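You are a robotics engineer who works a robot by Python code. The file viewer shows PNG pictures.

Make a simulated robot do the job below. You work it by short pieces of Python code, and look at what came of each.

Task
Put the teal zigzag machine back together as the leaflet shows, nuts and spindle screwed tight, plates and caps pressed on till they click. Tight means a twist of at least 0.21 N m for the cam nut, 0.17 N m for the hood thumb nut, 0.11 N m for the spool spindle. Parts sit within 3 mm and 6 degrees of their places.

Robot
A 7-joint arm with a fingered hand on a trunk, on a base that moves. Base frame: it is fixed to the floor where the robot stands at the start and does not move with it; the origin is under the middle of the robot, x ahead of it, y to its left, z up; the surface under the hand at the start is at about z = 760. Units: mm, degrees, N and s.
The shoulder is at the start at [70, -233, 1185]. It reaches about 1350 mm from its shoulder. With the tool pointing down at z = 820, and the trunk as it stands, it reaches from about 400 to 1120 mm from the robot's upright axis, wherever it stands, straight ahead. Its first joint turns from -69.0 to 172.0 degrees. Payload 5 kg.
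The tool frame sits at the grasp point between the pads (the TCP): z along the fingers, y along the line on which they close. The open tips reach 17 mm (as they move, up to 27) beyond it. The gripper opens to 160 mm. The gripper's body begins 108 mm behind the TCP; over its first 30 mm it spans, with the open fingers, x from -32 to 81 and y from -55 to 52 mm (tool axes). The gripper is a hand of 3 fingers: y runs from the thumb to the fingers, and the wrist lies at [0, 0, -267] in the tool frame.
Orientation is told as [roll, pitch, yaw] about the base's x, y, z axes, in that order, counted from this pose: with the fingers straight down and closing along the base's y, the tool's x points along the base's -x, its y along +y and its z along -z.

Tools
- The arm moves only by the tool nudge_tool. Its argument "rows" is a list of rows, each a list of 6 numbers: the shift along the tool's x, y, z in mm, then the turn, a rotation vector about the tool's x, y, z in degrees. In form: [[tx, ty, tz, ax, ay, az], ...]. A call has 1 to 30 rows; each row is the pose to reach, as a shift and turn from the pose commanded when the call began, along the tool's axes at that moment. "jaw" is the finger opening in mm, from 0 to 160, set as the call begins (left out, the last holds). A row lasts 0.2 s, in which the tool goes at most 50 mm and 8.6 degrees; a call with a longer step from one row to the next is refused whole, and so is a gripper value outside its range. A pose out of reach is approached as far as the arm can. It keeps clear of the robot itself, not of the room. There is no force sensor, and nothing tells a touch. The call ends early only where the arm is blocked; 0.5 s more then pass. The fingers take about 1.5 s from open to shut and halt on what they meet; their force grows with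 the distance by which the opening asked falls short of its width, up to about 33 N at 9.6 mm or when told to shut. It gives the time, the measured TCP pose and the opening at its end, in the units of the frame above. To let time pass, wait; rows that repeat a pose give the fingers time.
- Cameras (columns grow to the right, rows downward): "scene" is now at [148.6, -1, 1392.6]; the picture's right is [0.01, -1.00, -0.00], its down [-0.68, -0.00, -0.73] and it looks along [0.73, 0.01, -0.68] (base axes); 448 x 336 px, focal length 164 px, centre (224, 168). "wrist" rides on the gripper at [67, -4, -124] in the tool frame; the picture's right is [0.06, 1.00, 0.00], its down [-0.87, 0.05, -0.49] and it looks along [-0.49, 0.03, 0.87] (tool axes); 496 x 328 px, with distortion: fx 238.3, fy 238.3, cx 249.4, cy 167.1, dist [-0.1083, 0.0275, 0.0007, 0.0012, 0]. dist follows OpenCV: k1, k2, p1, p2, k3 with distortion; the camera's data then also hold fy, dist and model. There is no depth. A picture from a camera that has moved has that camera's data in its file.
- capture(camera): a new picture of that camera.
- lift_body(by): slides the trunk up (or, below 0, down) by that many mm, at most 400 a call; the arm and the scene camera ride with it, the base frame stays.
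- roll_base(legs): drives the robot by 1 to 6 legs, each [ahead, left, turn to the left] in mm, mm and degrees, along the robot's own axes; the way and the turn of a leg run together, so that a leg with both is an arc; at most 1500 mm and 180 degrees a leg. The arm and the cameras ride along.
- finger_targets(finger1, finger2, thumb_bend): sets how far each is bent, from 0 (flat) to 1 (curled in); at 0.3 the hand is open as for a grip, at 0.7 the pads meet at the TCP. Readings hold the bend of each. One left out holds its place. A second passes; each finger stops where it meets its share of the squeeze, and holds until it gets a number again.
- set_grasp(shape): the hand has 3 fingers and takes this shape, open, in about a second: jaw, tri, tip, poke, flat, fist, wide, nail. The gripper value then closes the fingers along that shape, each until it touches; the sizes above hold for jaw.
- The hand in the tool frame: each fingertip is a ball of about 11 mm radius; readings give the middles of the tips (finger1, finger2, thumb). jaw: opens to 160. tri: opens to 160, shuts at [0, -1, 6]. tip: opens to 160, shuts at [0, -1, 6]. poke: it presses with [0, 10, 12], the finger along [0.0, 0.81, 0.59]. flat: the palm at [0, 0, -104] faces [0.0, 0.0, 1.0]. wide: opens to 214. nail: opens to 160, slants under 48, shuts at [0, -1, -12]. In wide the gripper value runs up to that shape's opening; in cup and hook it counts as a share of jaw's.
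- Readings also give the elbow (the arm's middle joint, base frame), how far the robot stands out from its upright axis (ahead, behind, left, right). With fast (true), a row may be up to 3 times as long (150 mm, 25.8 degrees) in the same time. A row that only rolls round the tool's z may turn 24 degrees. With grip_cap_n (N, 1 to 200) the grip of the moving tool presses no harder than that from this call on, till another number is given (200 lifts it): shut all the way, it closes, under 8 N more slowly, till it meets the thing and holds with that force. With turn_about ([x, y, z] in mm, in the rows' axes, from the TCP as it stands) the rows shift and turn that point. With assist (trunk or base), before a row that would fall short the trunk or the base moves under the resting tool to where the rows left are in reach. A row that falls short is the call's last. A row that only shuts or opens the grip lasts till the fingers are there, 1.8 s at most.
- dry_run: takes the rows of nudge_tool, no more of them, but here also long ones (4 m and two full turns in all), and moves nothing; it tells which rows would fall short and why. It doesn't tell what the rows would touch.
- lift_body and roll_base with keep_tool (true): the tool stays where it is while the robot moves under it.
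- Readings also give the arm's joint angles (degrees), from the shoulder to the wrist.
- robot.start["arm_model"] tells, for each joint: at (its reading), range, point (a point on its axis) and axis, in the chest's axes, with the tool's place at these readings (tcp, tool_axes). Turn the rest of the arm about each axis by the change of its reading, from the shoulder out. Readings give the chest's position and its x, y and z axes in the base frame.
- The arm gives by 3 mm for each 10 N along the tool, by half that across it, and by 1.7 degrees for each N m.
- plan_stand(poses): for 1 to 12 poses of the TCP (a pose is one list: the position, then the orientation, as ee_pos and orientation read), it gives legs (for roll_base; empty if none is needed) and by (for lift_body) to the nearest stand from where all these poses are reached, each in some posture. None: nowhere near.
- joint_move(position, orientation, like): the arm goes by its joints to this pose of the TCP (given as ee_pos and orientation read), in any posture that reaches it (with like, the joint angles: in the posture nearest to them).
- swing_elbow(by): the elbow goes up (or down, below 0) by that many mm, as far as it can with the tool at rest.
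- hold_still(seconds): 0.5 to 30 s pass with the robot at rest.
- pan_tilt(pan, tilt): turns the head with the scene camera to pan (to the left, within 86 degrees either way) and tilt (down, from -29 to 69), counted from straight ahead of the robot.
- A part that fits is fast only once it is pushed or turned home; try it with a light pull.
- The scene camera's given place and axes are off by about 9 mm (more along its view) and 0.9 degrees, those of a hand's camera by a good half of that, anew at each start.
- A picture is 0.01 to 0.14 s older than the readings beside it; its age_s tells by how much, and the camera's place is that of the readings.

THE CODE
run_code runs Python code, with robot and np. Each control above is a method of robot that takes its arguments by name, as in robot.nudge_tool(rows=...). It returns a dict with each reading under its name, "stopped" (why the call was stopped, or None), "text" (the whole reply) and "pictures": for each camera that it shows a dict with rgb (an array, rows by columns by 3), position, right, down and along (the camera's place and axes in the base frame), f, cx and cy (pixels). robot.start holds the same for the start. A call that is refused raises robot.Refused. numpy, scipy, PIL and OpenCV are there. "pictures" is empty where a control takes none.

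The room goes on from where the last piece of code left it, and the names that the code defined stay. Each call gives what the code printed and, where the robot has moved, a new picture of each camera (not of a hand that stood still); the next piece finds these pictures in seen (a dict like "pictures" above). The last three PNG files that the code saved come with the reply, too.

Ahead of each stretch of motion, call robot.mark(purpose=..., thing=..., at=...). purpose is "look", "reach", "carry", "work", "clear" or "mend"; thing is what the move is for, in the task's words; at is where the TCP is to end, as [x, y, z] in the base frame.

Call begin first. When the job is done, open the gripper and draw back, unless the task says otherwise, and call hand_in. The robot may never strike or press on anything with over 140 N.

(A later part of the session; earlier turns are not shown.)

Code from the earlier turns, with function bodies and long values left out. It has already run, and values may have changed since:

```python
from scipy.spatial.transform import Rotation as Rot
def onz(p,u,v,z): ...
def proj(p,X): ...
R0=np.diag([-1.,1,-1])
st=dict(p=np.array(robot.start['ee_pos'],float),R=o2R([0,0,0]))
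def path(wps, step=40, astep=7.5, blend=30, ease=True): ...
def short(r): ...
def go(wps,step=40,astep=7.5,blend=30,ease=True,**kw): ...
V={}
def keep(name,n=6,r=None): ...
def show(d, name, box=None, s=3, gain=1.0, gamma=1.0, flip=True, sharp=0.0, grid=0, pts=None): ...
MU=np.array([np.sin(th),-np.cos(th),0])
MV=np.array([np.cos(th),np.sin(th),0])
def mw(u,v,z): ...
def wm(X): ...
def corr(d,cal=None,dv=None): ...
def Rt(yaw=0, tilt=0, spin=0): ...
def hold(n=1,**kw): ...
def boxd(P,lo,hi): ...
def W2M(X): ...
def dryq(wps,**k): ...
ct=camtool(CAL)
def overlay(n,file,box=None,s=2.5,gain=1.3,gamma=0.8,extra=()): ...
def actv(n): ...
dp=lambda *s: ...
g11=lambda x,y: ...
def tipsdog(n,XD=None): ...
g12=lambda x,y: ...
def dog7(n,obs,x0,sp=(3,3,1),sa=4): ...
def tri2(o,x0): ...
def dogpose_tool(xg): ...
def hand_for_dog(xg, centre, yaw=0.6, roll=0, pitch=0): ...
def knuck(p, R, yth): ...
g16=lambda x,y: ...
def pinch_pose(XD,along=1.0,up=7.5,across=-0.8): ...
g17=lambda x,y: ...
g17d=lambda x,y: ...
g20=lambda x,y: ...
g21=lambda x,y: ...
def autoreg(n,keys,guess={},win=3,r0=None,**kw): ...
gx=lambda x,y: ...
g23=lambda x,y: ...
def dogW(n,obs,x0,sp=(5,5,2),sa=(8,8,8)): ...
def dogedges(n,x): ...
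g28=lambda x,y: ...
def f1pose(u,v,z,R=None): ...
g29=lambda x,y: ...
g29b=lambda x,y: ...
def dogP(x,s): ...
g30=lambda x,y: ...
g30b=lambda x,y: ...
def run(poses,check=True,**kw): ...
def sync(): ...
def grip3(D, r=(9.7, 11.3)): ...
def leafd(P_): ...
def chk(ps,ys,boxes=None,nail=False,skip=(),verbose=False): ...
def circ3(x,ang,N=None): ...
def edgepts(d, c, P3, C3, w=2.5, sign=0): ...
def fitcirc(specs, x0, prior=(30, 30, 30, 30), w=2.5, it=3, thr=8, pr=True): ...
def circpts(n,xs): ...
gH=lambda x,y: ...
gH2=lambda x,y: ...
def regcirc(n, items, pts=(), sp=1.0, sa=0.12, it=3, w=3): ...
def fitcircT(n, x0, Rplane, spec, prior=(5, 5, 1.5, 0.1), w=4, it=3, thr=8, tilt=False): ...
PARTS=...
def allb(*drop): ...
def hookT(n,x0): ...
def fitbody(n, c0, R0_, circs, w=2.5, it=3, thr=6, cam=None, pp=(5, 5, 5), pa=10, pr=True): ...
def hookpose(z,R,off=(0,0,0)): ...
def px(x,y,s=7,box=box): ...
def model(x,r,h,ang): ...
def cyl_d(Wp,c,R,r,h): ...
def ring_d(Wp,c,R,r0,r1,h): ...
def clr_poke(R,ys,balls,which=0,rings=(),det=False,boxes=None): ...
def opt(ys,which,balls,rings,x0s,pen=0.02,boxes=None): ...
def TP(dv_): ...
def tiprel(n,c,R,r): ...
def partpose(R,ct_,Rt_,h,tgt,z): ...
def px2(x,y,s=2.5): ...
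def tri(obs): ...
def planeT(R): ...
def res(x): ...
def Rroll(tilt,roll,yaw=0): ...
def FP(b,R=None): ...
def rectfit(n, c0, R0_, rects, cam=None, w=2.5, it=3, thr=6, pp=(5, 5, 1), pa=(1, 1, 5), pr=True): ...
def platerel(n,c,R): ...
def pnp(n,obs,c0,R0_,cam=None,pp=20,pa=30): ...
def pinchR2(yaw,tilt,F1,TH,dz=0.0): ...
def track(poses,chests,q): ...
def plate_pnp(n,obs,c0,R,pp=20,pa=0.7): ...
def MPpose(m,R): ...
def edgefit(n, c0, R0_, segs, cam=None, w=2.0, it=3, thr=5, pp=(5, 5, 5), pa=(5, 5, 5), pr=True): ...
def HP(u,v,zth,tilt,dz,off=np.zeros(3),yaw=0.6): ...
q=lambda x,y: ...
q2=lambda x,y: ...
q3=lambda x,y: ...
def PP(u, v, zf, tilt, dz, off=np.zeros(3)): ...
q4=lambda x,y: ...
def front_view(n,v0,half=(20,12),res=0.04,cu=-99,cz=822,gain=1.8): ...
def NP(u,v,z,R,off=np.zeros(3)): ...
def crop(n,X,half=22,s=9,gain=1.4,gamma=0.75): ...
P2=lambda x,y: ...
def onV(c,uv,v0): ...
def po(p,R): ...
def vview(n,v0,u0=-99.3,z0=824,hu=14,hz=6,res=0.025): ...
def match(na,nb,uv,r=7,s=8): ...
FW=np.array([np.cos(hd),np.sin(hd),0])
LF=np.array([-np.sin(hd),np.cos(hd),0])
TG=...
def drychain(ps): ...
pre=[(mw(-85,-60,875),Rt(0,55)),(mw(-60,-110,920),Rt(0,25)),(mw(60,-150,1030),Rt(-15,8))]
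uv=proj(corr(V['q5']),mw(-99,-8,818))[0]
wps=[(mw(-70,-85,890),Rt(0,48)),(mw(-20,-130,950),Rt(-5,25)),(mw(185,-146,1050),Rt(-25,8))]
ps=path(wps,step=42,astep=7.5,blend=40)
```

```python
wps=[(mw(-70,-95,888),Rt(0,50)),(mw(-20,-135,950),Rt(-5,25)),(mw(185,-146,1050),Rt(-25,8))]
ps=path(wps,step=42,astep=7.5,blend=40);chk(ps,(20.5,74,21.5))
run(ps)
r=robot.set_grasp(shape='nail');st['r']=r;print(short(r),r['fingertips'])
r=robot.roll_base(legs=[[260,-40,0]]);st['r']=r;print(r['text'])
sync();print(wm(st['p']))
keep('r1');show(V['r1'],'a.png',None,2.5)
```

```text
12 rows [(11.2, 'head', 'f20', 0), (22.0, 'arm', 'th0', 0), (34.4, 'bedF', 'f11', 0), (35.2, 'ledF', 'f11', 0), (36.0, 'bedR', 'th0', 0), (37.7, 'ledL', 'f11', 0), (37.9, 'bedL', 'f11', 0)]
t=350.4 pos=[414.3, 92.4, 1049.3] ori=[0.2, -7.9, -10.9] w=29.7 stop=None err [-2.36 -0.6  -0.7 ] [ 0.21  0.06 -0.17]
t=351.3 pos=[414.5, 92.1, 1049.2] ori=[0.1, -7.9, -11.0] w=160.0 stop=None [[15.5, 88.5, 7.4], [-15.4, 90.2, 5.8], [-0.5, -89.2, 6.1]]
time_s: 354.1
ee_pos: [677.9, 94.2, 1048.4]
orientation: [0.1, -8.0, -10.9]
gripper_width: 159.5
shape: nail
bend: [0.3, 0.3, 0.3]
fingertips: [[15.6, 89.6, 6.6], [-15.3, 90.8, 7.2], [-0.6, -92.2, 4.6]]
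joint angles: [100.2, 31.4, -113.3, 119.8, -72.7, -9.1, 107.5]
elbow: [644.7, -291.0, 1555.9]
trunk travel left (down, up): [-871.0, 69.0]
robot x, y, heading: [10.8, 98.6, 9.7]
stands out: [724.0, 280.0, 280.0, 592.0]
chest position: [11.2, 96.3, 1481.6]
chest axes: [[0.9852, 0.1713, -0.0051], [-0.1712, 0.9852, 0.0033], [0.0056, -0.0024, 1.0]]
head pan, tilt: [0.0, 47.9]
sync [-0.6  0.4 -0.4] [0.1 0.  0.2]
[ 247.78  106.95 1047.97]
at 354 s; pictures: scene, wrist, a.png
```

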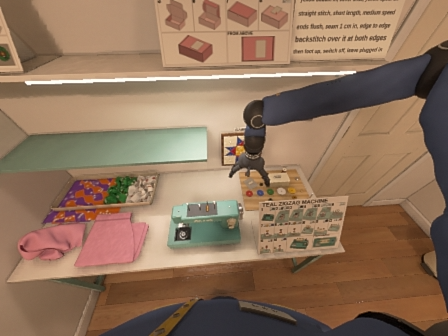

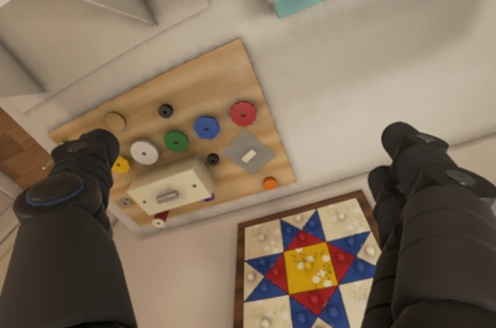

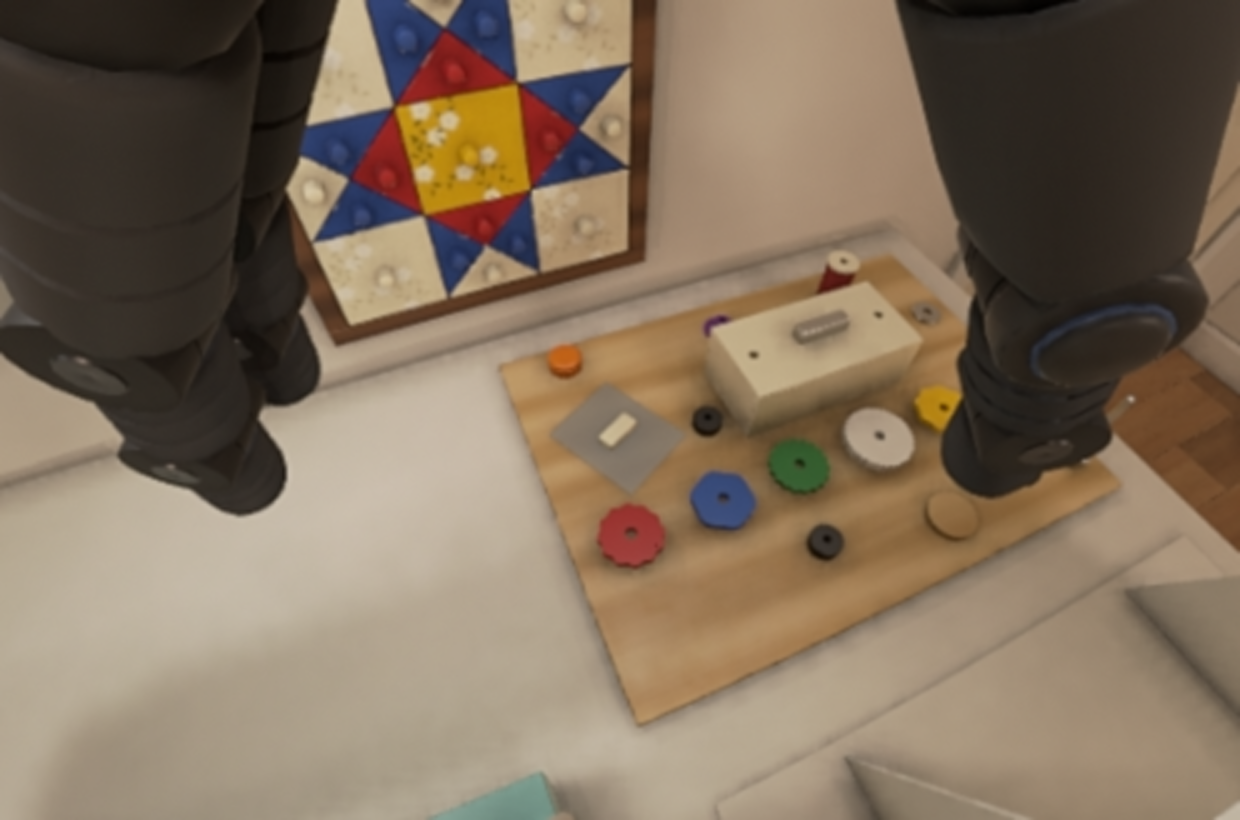

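```python
print(PARTS.keys())
wps=[(mw(300,235,900),Rt(-55,7)),(mw(321,281,805),Rt(-62,7))]
ps=path(wps,step=42,astep=7.5,blend=40);chk(ps,(26,26,26),allb(),nail=True)
print(dryq(wps))
overlay('r1','a.png')
```

```text
dict_keys(['red', 'blue', 'green', 'gear', 'yellow', 'nut1', 'nut2', 'brass', 'plate', 'spindle', 'spindle2', 'peg', 'hood', 'handle', 'spool', 'purple', 'orange', 'cover', 'chandle', 'hookin'])
9 rows [(24.8, 'chandle', 'th0', 8), (33.3, 'blue', 'th1', 8), (35.2, 'cover', 'f10', 8), (39.1, 'red', 'th1', 8), (39.2, 'board', 'f10', 8), (39.6, 'orange', 'f21', 8), (45.2, 'table', 'f10', 8)]
ok
at 354 s; pictures: scene, wrist, a.png
```

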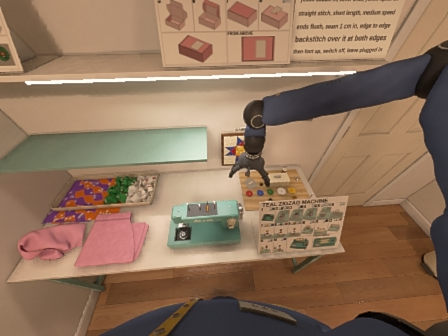

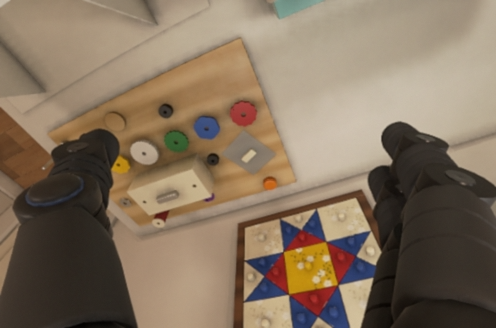

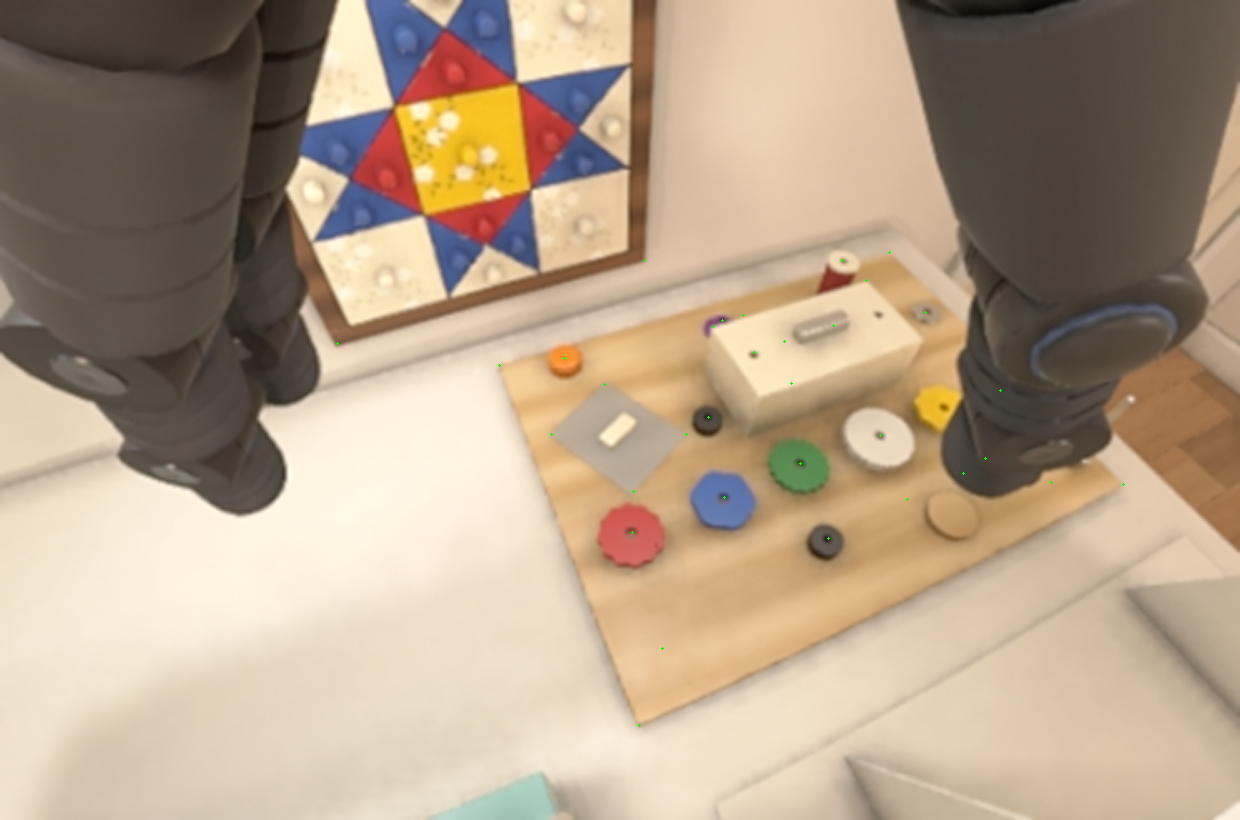

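```python
run(ps,jaw=26)
keep('r2');show(V['r2'],'a.png',None,2.5);print(st['r']['fingertips'])
```

```text
t=357.1 pos=[864.5, 65.9, 806.7] ori=[-0.2, -6.9, -47.8] w=26.8 stop=None err [ 0.48 -0.78  1.7 ] [-0.06  0.21 -0.12]
[[14.9, 24.2, -10.7], [-15.2, 22.3, -12.3], [-0.1, -26.3, -13.3]]
at 357 s; pictures: scene, wrist, a.png
```

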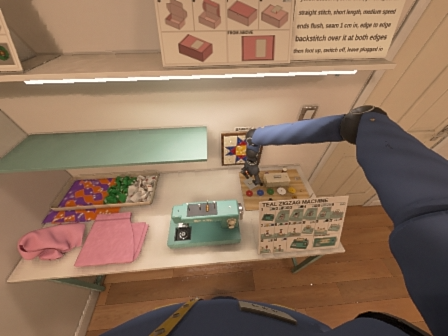

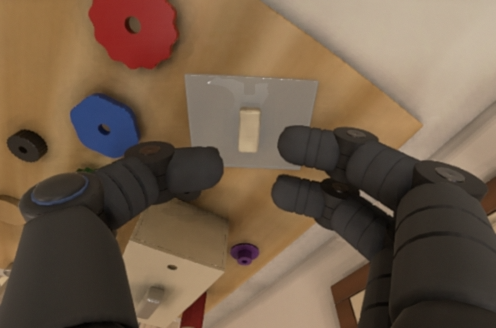

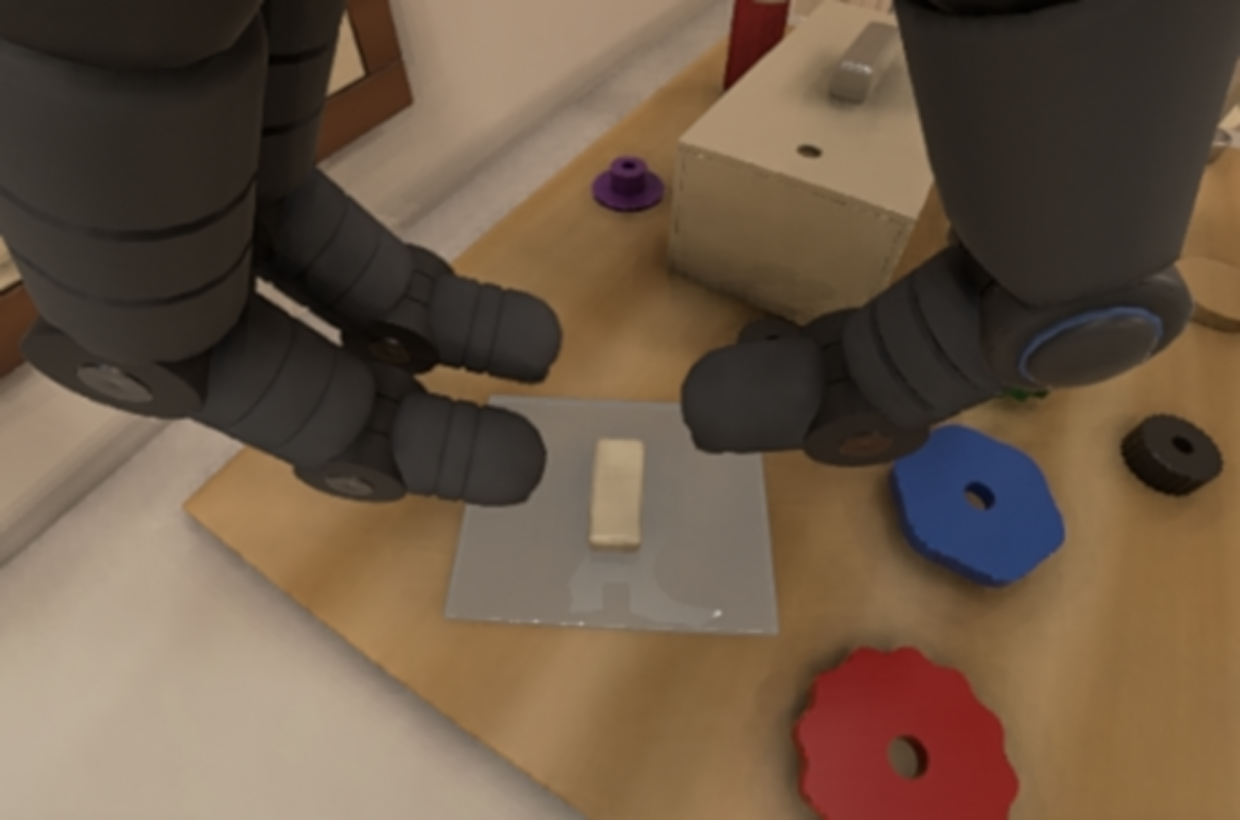

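```python
bx=(190,110,320,220)
show(V['r2'],'a.png',bx,9,gain=1.8,gamma=0.8,sharp=0.8)
# cover body axes: X across (82), Y along handle (68.5), Z up, origin top centre
CW,CL_,CT_,HW,HL,HH=82.0,68.5,3.0,12.0,30.0,6.0
def cvsegs(back=(0.38,0.62),side=(0,0.45),hand=True):
    w,l=CW/2,CL_/2
    S=[((-w+3,-l,0),(w-3,-l,0)),((-w,-l+3,0),(-w,-l+side[1]*CL_,0)),((w,-l+3,0),(w,-l+side[1]*CL_,0))]
    if back: S.append(((-w+back[0]*CW,l,0),(-w+back[1]*CW,l,0)))
    if hand: S+=[((-HW/2,-12,HH),(-HW/2,12,HH)),((HW/2,-12,HH),(HW/2,12,HH)),((-4,HL/2,HH),(4,HL/2,HH))]
    return S
c=corr(V['r2'])
for xy in [(446,616),(777,632),(489,397)]: print(wm(onz(c,*P2(*xy),770.8)))
for xy in [(596,439),(644,440),(640,545),(589,543)]: print(wm(onz(c,*P2(*xy),776.9)))
def Rzm(a): return Rot.from_euler('z',a,degrees=True).as_matrix()
Mm=np.c_[MU,MV,[0,0,1]]
cc,Rc_,pts=edgefit('r2',mw(321,280.5,770.8),Mm@Rzm(-62),cvsegs(),cam=c,w=3,pp=(5,5,2),pa=(0.3,0.3,5))
print(wm(cc),Rot.from_matrix(Mm.T@Rc_).as_rotvec(degrees=True))
show(V['r2'],'b.png',(170,60,330,190),8,gain=1.4,pts=pts)
p,R=actv('r2');print('tcp',wm(p),wm(st['p']),'in cover',Rc_.T@(p-cc),Rot.from_matrix(Rc_.T@R@R0.T@Rzm(-90).T).as_rotvec(degrees=True))
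```

```text
[270.85 300.83 770.8 ]
[309.84 228.43 770.8 ]
[330.84 333.84 770.8 ]
[331.72 294.65 776.9 ]
[338.53 282.77 776.9 ]
[310.23 267.99 776.9 ]
[303.98 279.39 776.9 ]
r2 d [-0.62 -1.3   2.39 -0.08 -0.14  0.05] n [62, 20, 20, 12, 15, 16, 0] res [-0.01, -0.01, -0.01, 0.05, 0.37, -0.31, None]
[319.56 280.44 773.19] [ -0.15  -0.09 -61.95]
tcp [321.93 282.02 806.18] [321. 281. 805.] in cover [-0.19  2.78 32.99] [ -0.09 -11.23 179.38]
at 357 s; pictures: a.png, b.png
```

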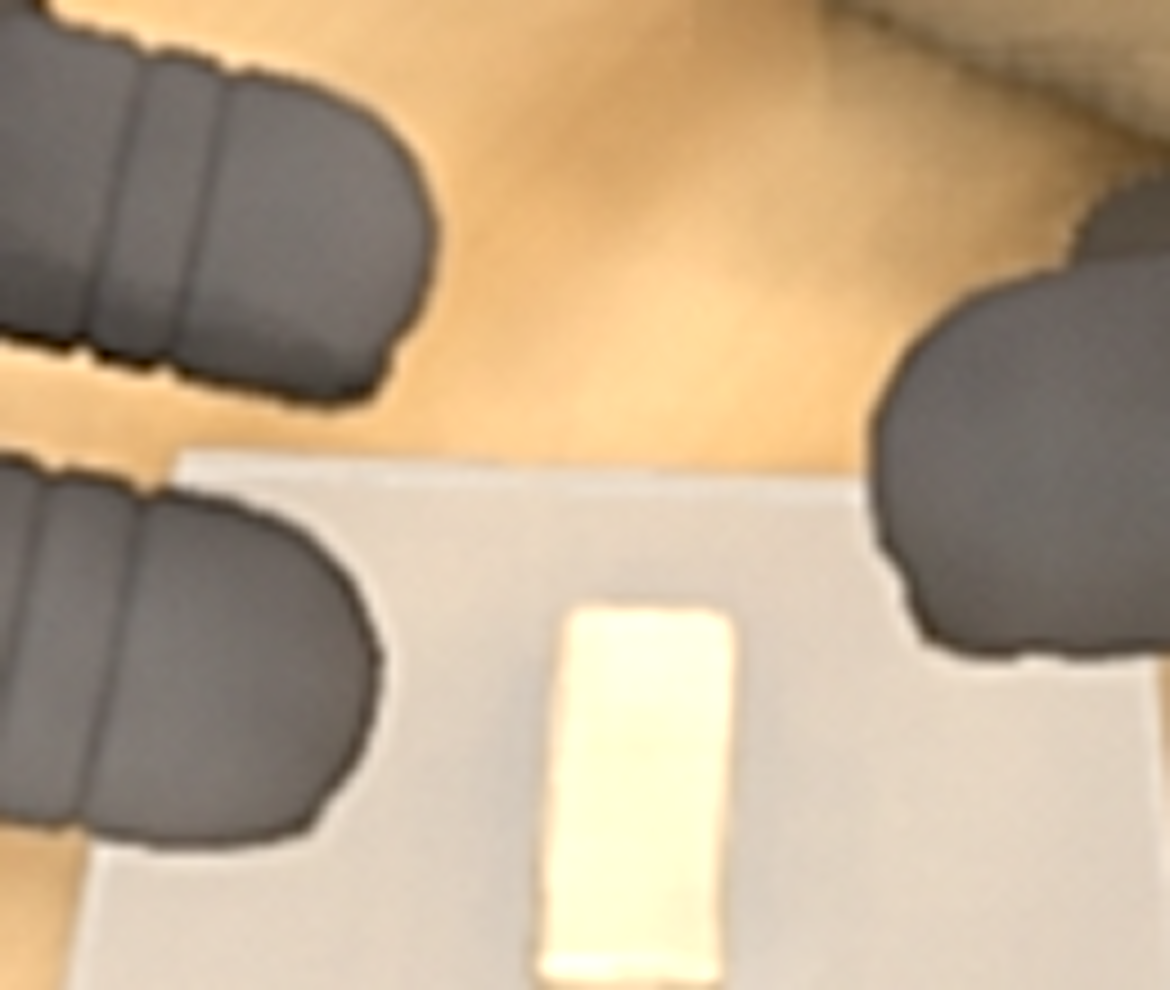

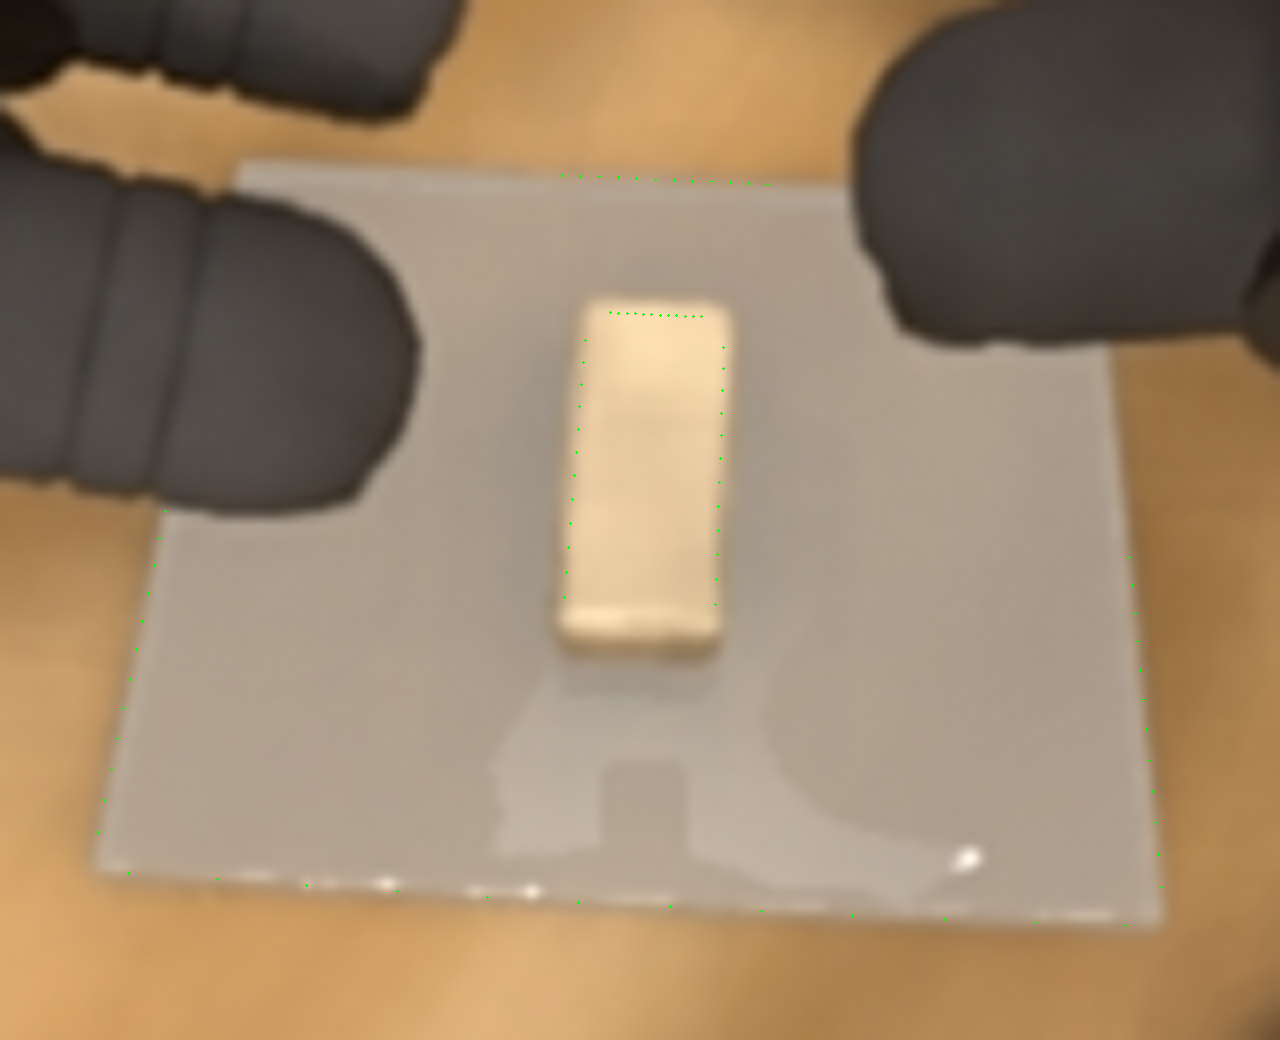

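```python
Rg=Rt(-62,7)
dcmd=st['p']-0.5*(actv('r2')[0]+np.array(st['r']['ee_pos']));print(dcmd)
Yc=Mm@Rzm(-62)@np.array([0,1,0.]);Xc=Mm@Rzm(-62)@np.array([1,0,0.])
cov0=mw(320.6,281.0,770.8)
tgt=cov0-1.5*Yc+0.5*Xc+np.r_[dcmd[:2],0]
robot.mark(purpose='reach',thing='cover plate',at=list(tgt))
go([(tgt+[0,0,7],Rg)],step=12)
keep('r3');c=corr(V['r3'])
show(V['r3'],'a.png',(150,50,350,220),6,gain=1.5,gamma=0.85,sharp=0.6);print(st['r']['fingertips'])
```

```text
[-0.85  0.72 -1.44]
t=358.4 pos=[863.0, 67.6, 778.5] ori=[-0.2, -6.9, -47.8] w=26.0 stop=None err [ 1.3  -0.96  0.7 ] [-0.06  0.21 -0.12]
[[14.9, 24.2, -10.7], [-15.2, 22.3, -12.3], [0.4, -25.3, -12.6]]
at 358 s; pictures: scene, wrist, a.png
```

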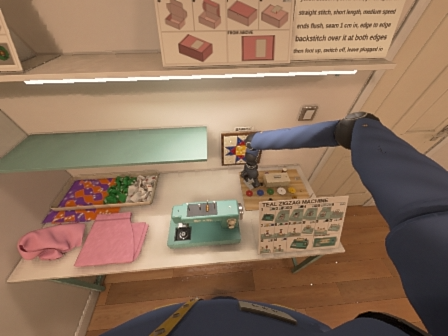

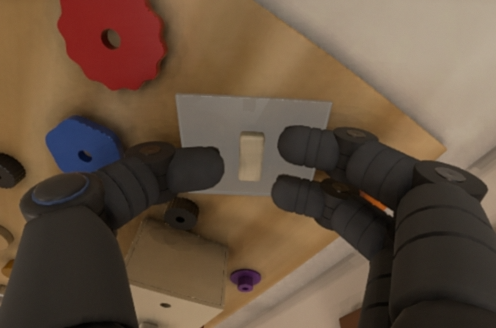

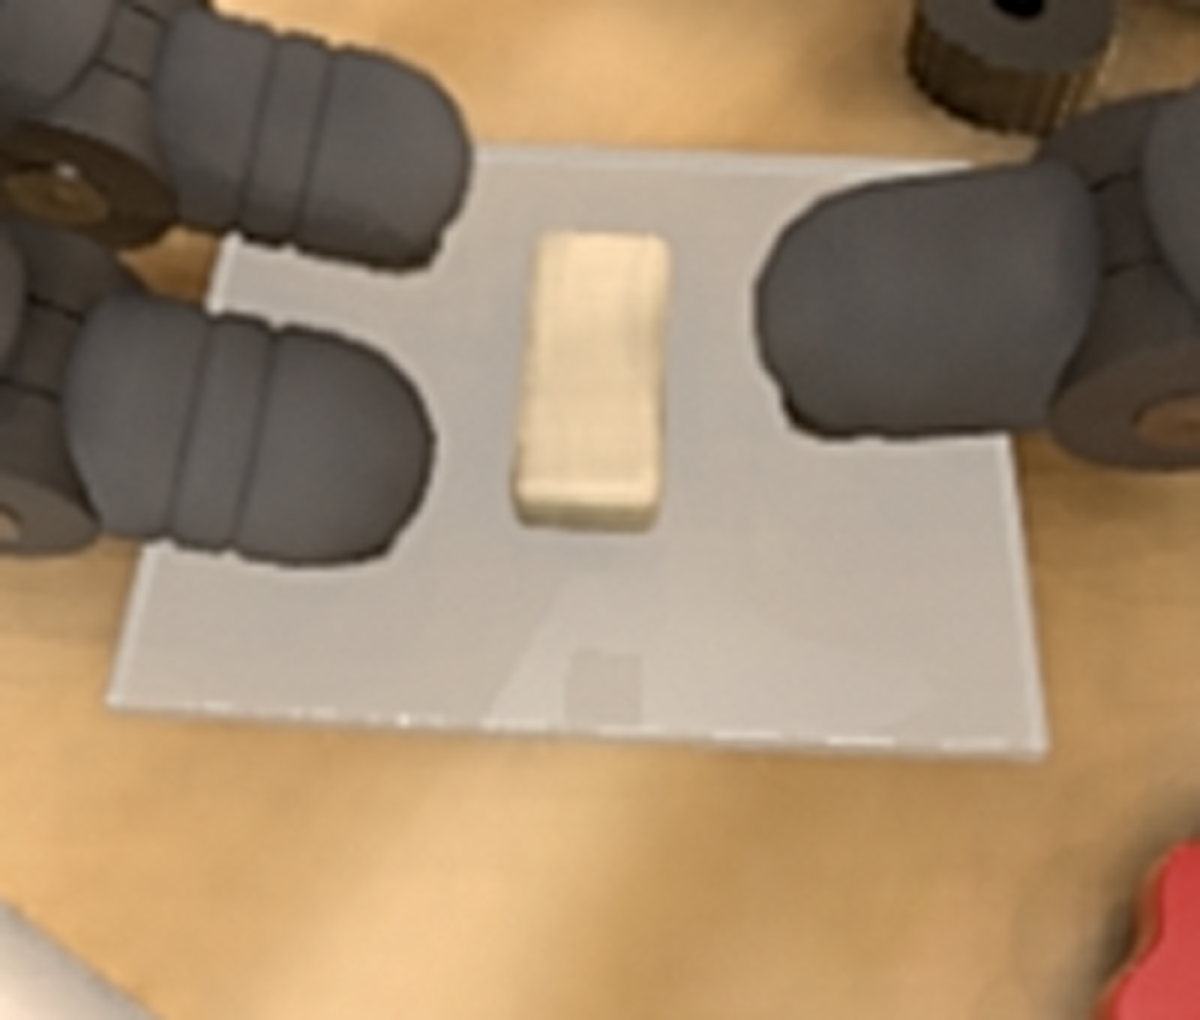

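```python
def cvfitT(n,c0,R0_,W,L,segs=None,**k):
    global CW,CL_
    CW,CL_=W,L
    return edgefit(n,c0,R0_,segs or cvsegs(hand=False,side=(0,0.35)),cam=ct,**k)
for W,L in ((82,68.5),(83,69.3)):
    out=[]
    for n in ('r2','r3'):
        p,R=actv(n);c0=R.T@(cov0-p);Rr=R.T@Mm@Rzm(-62)
        cT,RT,pts=cvfitT(n,c0,Rr,W,L,w=3,pp=(5,5,5),pa=(0.3,0.3,5),pr=False)
        out.append(-RT.T@cT);print(W,n,'tcp in cover',(-RT.T@cT).round(2),Rot.from_matrix(RT.T@Rg.T@Mm@Rzm(-62)).as_rotvec(degrees=True))
    print(out[0]-out[1], V['r2']['meas'][0][2]-V['r3']['meas'][0][2])
```

```text
82 r2 tcp in cover [-0.34  2.77 33.12] [ 0.12 -0.23 -0.32]
82 r3 tcp in cover [ 1.24 -0.06  5.32] [ 0.13 -0.15 -0.37]
[-1.58  2.83 27.79] 28.200000000000045
83 r2 tcp in cover [-0.31  1.89 34.88] [ 0.1  -0.22 -0.32]
83 r3 tcp in cover [ 1.28 -0.99  6.75] [ 0.1  -0.17 -0.37]
[-1.59  2.88 28.13] 28.200000000000045
at 358 s; pictures: none, as the robot has not moved
```

```python
p1=st['p']-1.4*Xc-1.0*Yc
run([(p1+[0,0,-3.5],Rg),(p1+[0,0,-6.5],Rg)])
keep('r4');print(st['r']['fingertips'])
hold(1,jaw=0,grip_cap_n=6)
keep('r5');print(st['r']['fingertips'])
show(V['r4'],'a.png',(150,50,350,220),6,gain=1.5,gamma=0.85,sharp=0.6)
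show(V['r5'],'b.png',(150,50,350,220),6,gain=1.5,gamma=0.85,sharp=0.6)
for n in ('r4','r5'):
    p,R=actv(n);cT,RT,pts=cvfitT(n,R.T@(cov0-p),R.T@Mm@Rzm(-62),83,69.3,segs=cvsegs(back=(0.55,0.75),hand=False,side=(0,0.3)),w=3,pp=(5,5,5),pa=(1,1,5),pr=True)
    print(n,'tcp in cover',(-RT.T@cT).round(2),Rot.from_matrix(RT.T@Rg.T@Mm@Rzm(-62)).as_rotvec(degrees=True))
```

```text
t=359.2 pos=[862.7, 70.7, 772.5] ori=[-0.1, -6.8, -47.8] w=26.2 stop=None err [0.64 0.46 1.2 ] [ 0.08  0.21 -0.11]
[[15.3, 24.6, -12.3], [-15.2, 22.3, -12.3], [0.4, -25.3, -12.6]]
t=360.5 pos=[862.6, 70.4, 772.2] ori=[-0.2, -6.9, -47.8] w=7.8 stop=None err [0.54 0.16 0.9 ] [-0.06  0.21 -0.12]
[[15.1, 13.3, -11.7], [-14.8, 13.2, -12.3], [-0.6, -17.9, -12.8]]
r4 d [-0.15 -1.65  0.3  -0.85 -3.19 -0.98] n [72, 11, 15, 12] res [0.01, 0.11, 0.01, -0.01]
r4 tcp in cover [-0.62 -2.82  1.19] [0.73 2.94 0.78]
r5 d [ 0.62 -1.59  0.29 -0.45 -1.02 -0.23] n [70, 6, 15, 12] res [0.01, 0.02, -0.01, 0.0]
r5 tcp in cover [-1.23 -2.73  0.84] [0.36 0.73 0.05]
at 360 s; pictures: scene, wrist, a.png, b.png
```

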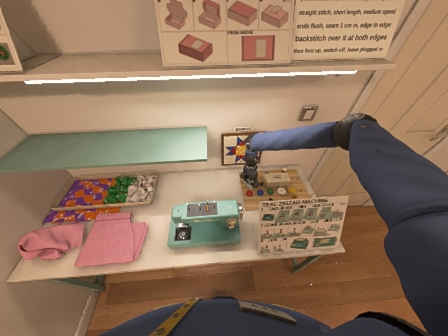

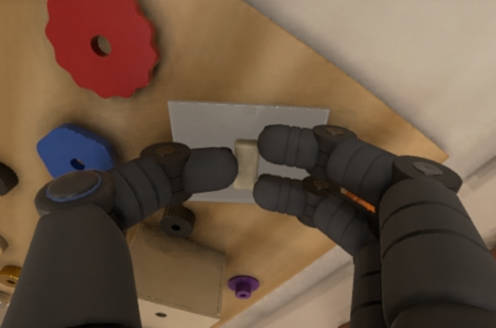

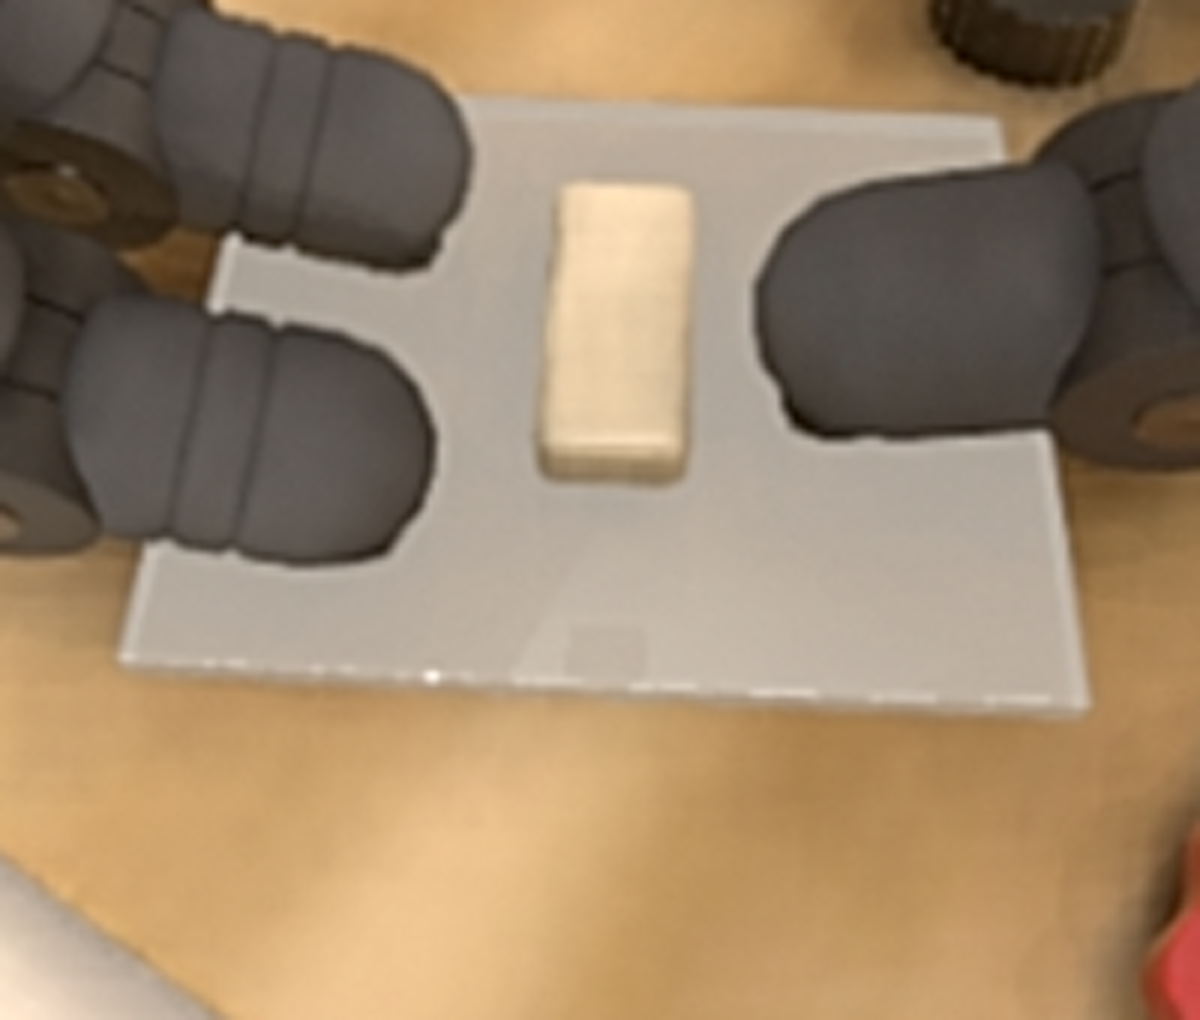

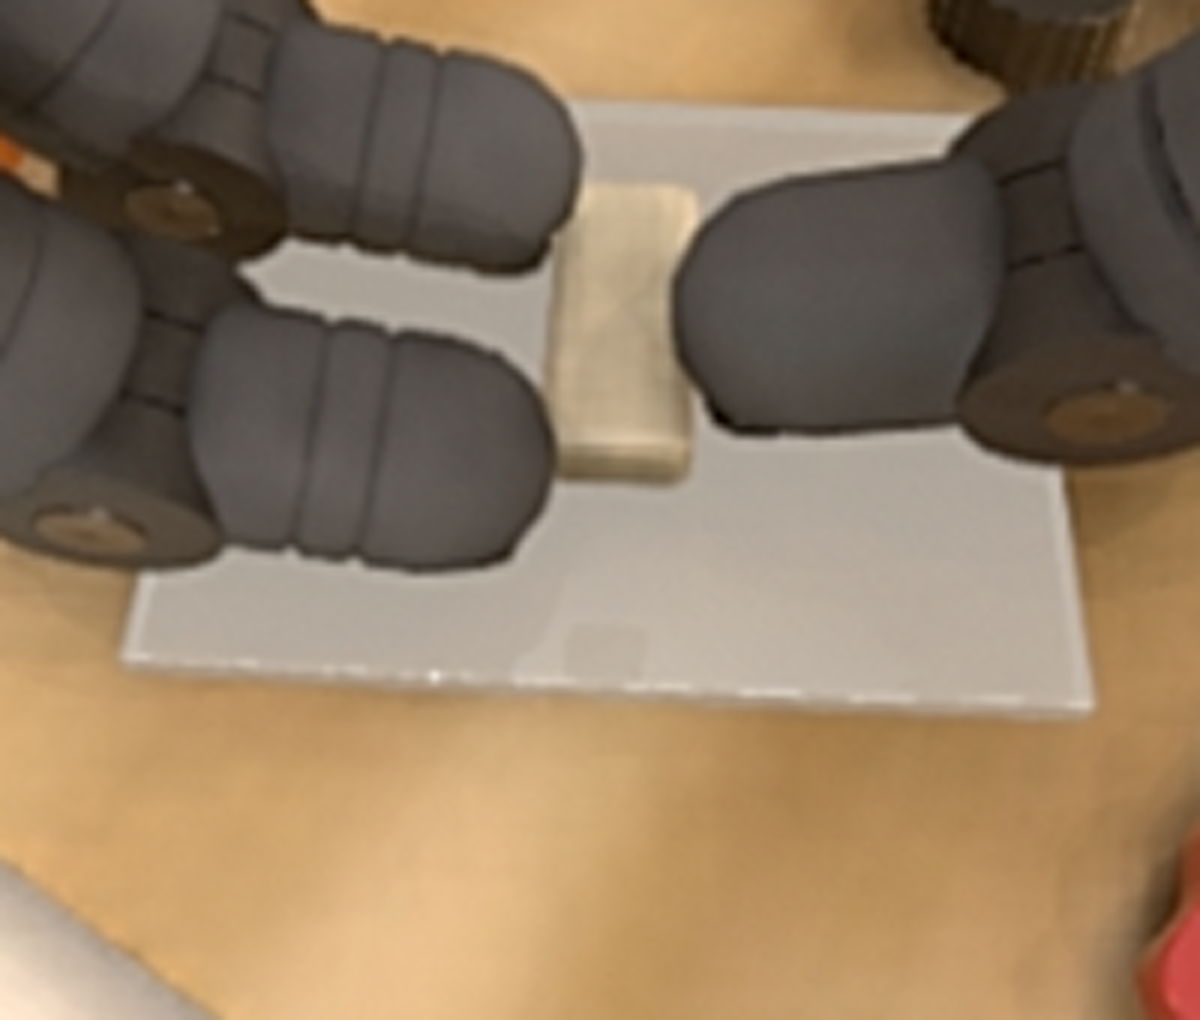

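```python
robot.mark(purpose='carry',thing='cover plate',at=list(mw(-99,-42,829)))
p1=st['p'].copy()
run([(p1+[0,0,z],Rg) for z in (4,11,20)])
keep('r6');print(st['r']['fingertips'])
show(V['r6'],'a.png',(150,50,350,220),6,gain=1.5,gamma=0.85,sharp=0.6)
```

```text
t=361.6 pos=[863.3, 68.8, 792.5] ori=[-0.1, -6.9, -47.8] w=6.3 stop=None err [ 1.24 -1.44  1.2 ] [ 0.01  0.14 -0.11]
[[15.1, 13.3, -11.7], [-15.1, 12.2, -10.9], [-0.1, -17.3, -12.4]]
at 362 s; pictures: scene, wrist, a.png
```

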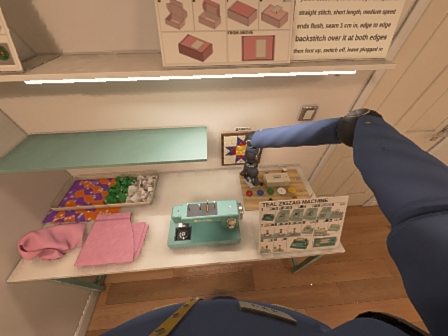

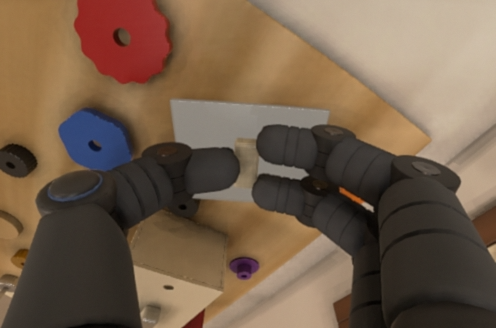

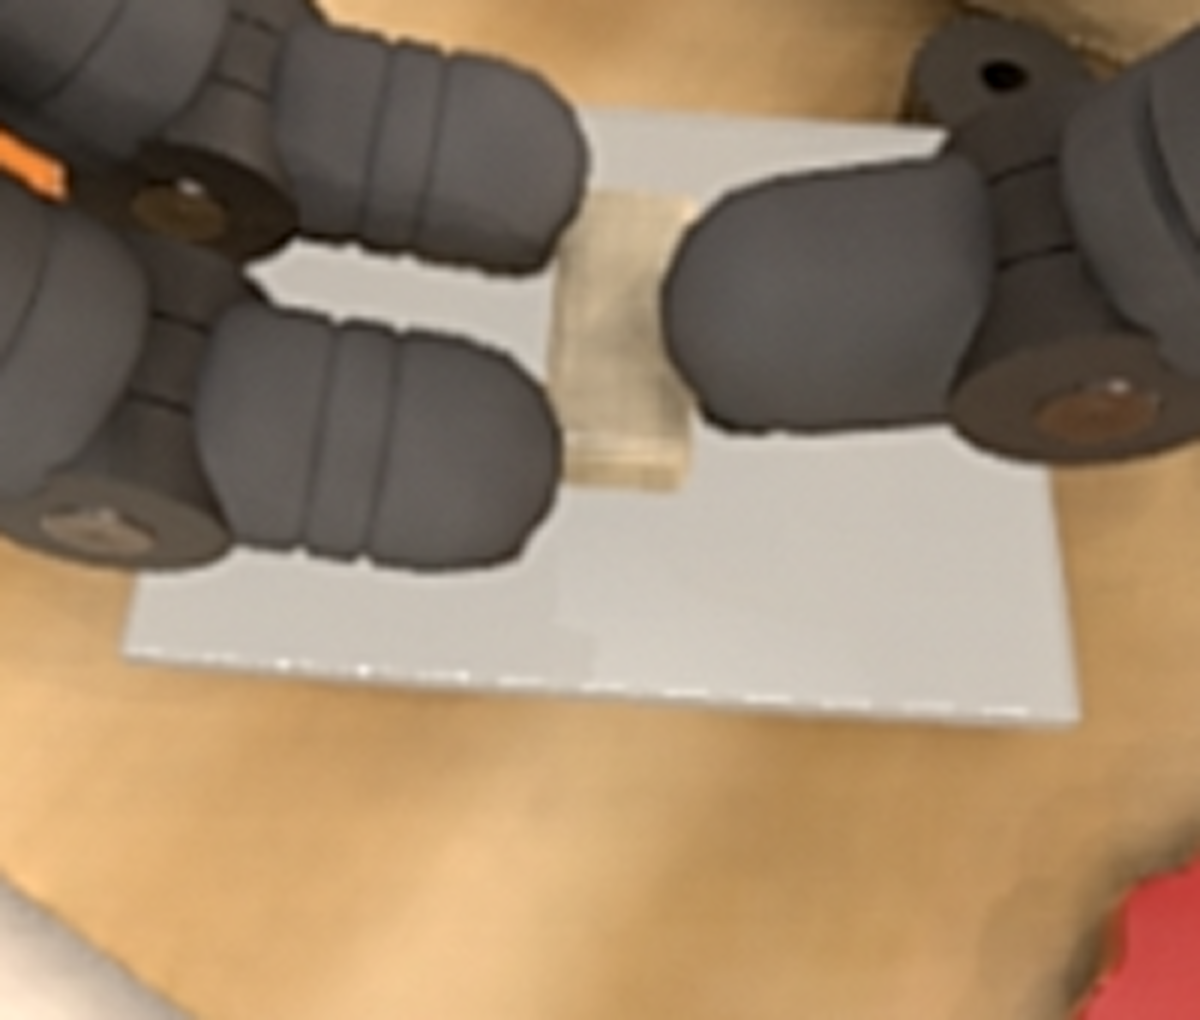

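```python
def cvT(n,c0,Rr,pr=True):
    cT,RT,pts=cvfitT(n,c0,Rr,83,69.3,segs=cvsegs(back=(0.56,0.92),hand=False,side=(0,0.27)),w=3,pp=(3,3,3),pa=(3,3,3),pr=pr)
    print(n,'tcp in cover',(-RT.T@cT).round(2),'rel',Rot.from_matrix(RT.T@Rg.T@Mm@Rzm(-62)).as_rotvec(degrees=True));return cT,RT,pts
cT,RT,pts=cvT('r5',cT,RT)
cT,RT,pts=cvT('r6',cT,RT)
p1=st['p'].copy()
run([(p1+[0,0,z],Rg) for z in (6,15,24)])
keep('r7');print(st['r']['fingertips'])
cT,RT,pts=cvT('r7',cT,RT)
show(V['r7'],'a.png',(150,50,350,220),6,gain=1.5,gamma=0.85,sharp=0.6,pts=pts)
```

```text
r5 d [-0.04 -0.06  0.09 -0.11  0.03  0.02] n [70, 7, 13, 22] res [0.01, -0.09, -0.01, -0.0]
r5 tcp in cover [-1.19 -2.67  0.74] rel [0.48 0.7  0.03]
r6 d [ 0.    0.45 -1.77  0.51  1.76 -0.48] n [72, 7, 13, 21] res [0.04, 0.05, 0.0, -0.0]
r6 tcp in cover [-1.24 -3.11  2.49] rel [-0.03 -1.06  0.51]
t=362.6 pos=[861.9, 69.5, 814.3] ori=[-0.2, -6.9, -47.8] w=6.3 stop=None err [-0.16 -0.74 -1.  ] [-0.06  0.21 -0.12]
[[15.1, 13.3, -11.7], [-15.1, 12.2, -10.9], [-0.1, -17.3, -12.4]]
r7 d [-0.03  0.13 -0.15  0.02 -0.17 -0.14] n [73, 7, 13, 21] res [0.02, 0.02, 0.0, -0.0]
r7 tcp in cover [-1.2  -3.23  2.65] rel [-0.05 -0.88  0.65]
at 363 s; pictures: scene, wrist, a.png
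```

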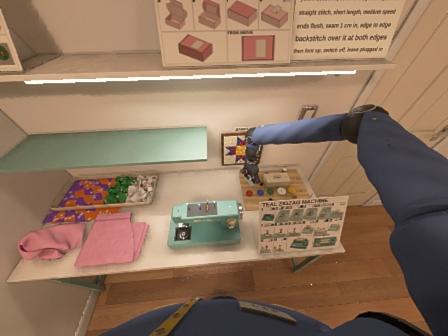

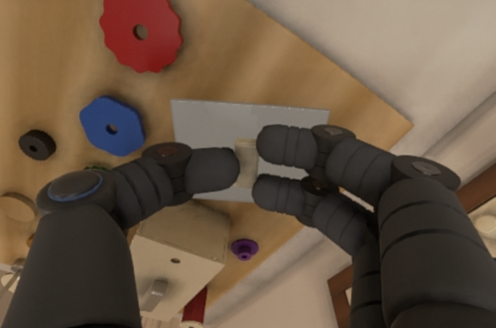

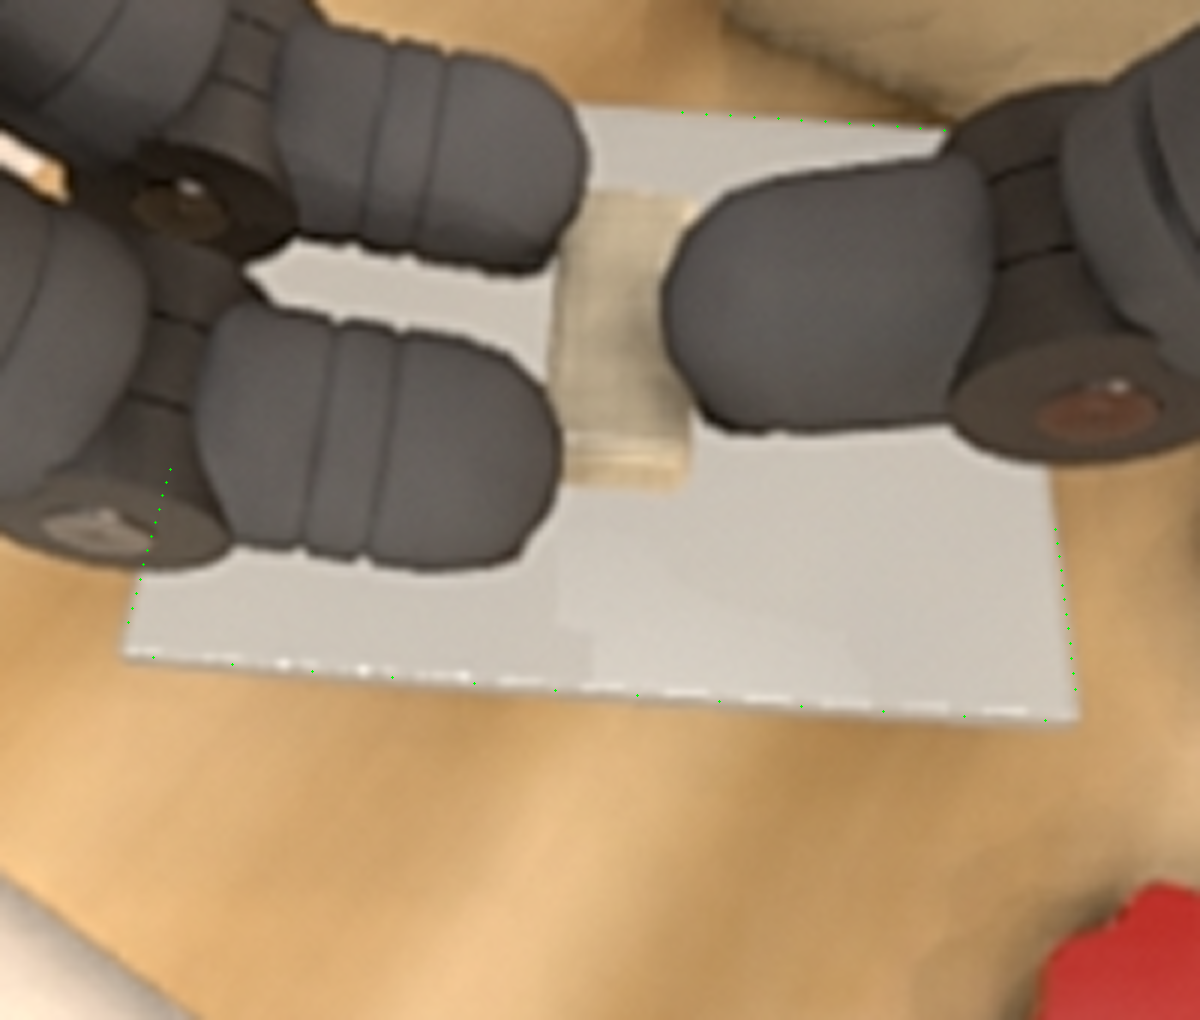

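```python
def heldchk(ps,pts_tool,boxes):
    worst={}
    for i,(p,R) in enumerate(ps):
        Wp=p+pts_tool@R.T;m=W2M(Wp);D={k:boxd(m,lo,hi) for k,(lo,hi) in boxes.items()};D['leaflet']=leafd(Wp)
        for k,d in D.items():
            if k not in worst or d.min()<worst[k][0]: worst[k]=(round(float(d.min()),1),k,i)
    print('held',sorted(worst.values())[:6])
def cvpts(cT,RT):
    g=[(x,y,z) for x in np.linspace(-41.5,41.5,21) for y in np.linspace(-34.6,34.6,15) for z in (0,-3)]
    return cT+np.array(g)@RT.T
def cvpose(u,v,z,tilt,yaw=0.6,roll=0,ref=(0,0,0)):
    Rw=Mm@Rzm(yaw)@Rot.from_euler('xy',[tilt,roll],degrees=True).as_matrix()
    R=Rw@RT.T;return (mw(u,v,z)-R@(cT+RT@np.array(ref,float)),R)
hov=cvpose(-98.8,-62,850,11.5)
wps=[(mw(295,230,900),Rt(-55,7)),(mw(190,70,1015),Rt(-30,8)),(mw(150,-85,1015),Rt(-15,10)),(mw(-30,-120,930),Rt(0,15)),hov]
ps=path(wps,step=38,astep=6,blend=45);chk(ps,(13,13,17),allb('cover','chandle','plate'),nail=True);heldchk(ps,cvpts(cT,RT),allb('cover','chandle','plate'))
print(dryq(wps),wm(hov[0]))
```

```text
23 rows [(18.4, 'head', 'f21', 22), (23.5, 'arm', 'f20', 21), (27.2, 'bedF', 'f10', 22), (29.0, 'ledF', 'f10', 22), (30.2, 'sp', 'f10', 10), (32.2, 'bedL', 'f11', 22), (33.6, 'ledL', 'f10', 22)]
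held [(12.8, 'head', 21), (15.4, 'arm', 20), (18.3, 'bedF', 22), (18.3, 'bedL', 22), (18.3, 'bedR', 22), (20.6, 'col', 16)]
ok [-99.96 -65.71 851.95]
at 363 s; pictures: scene, wrist
```

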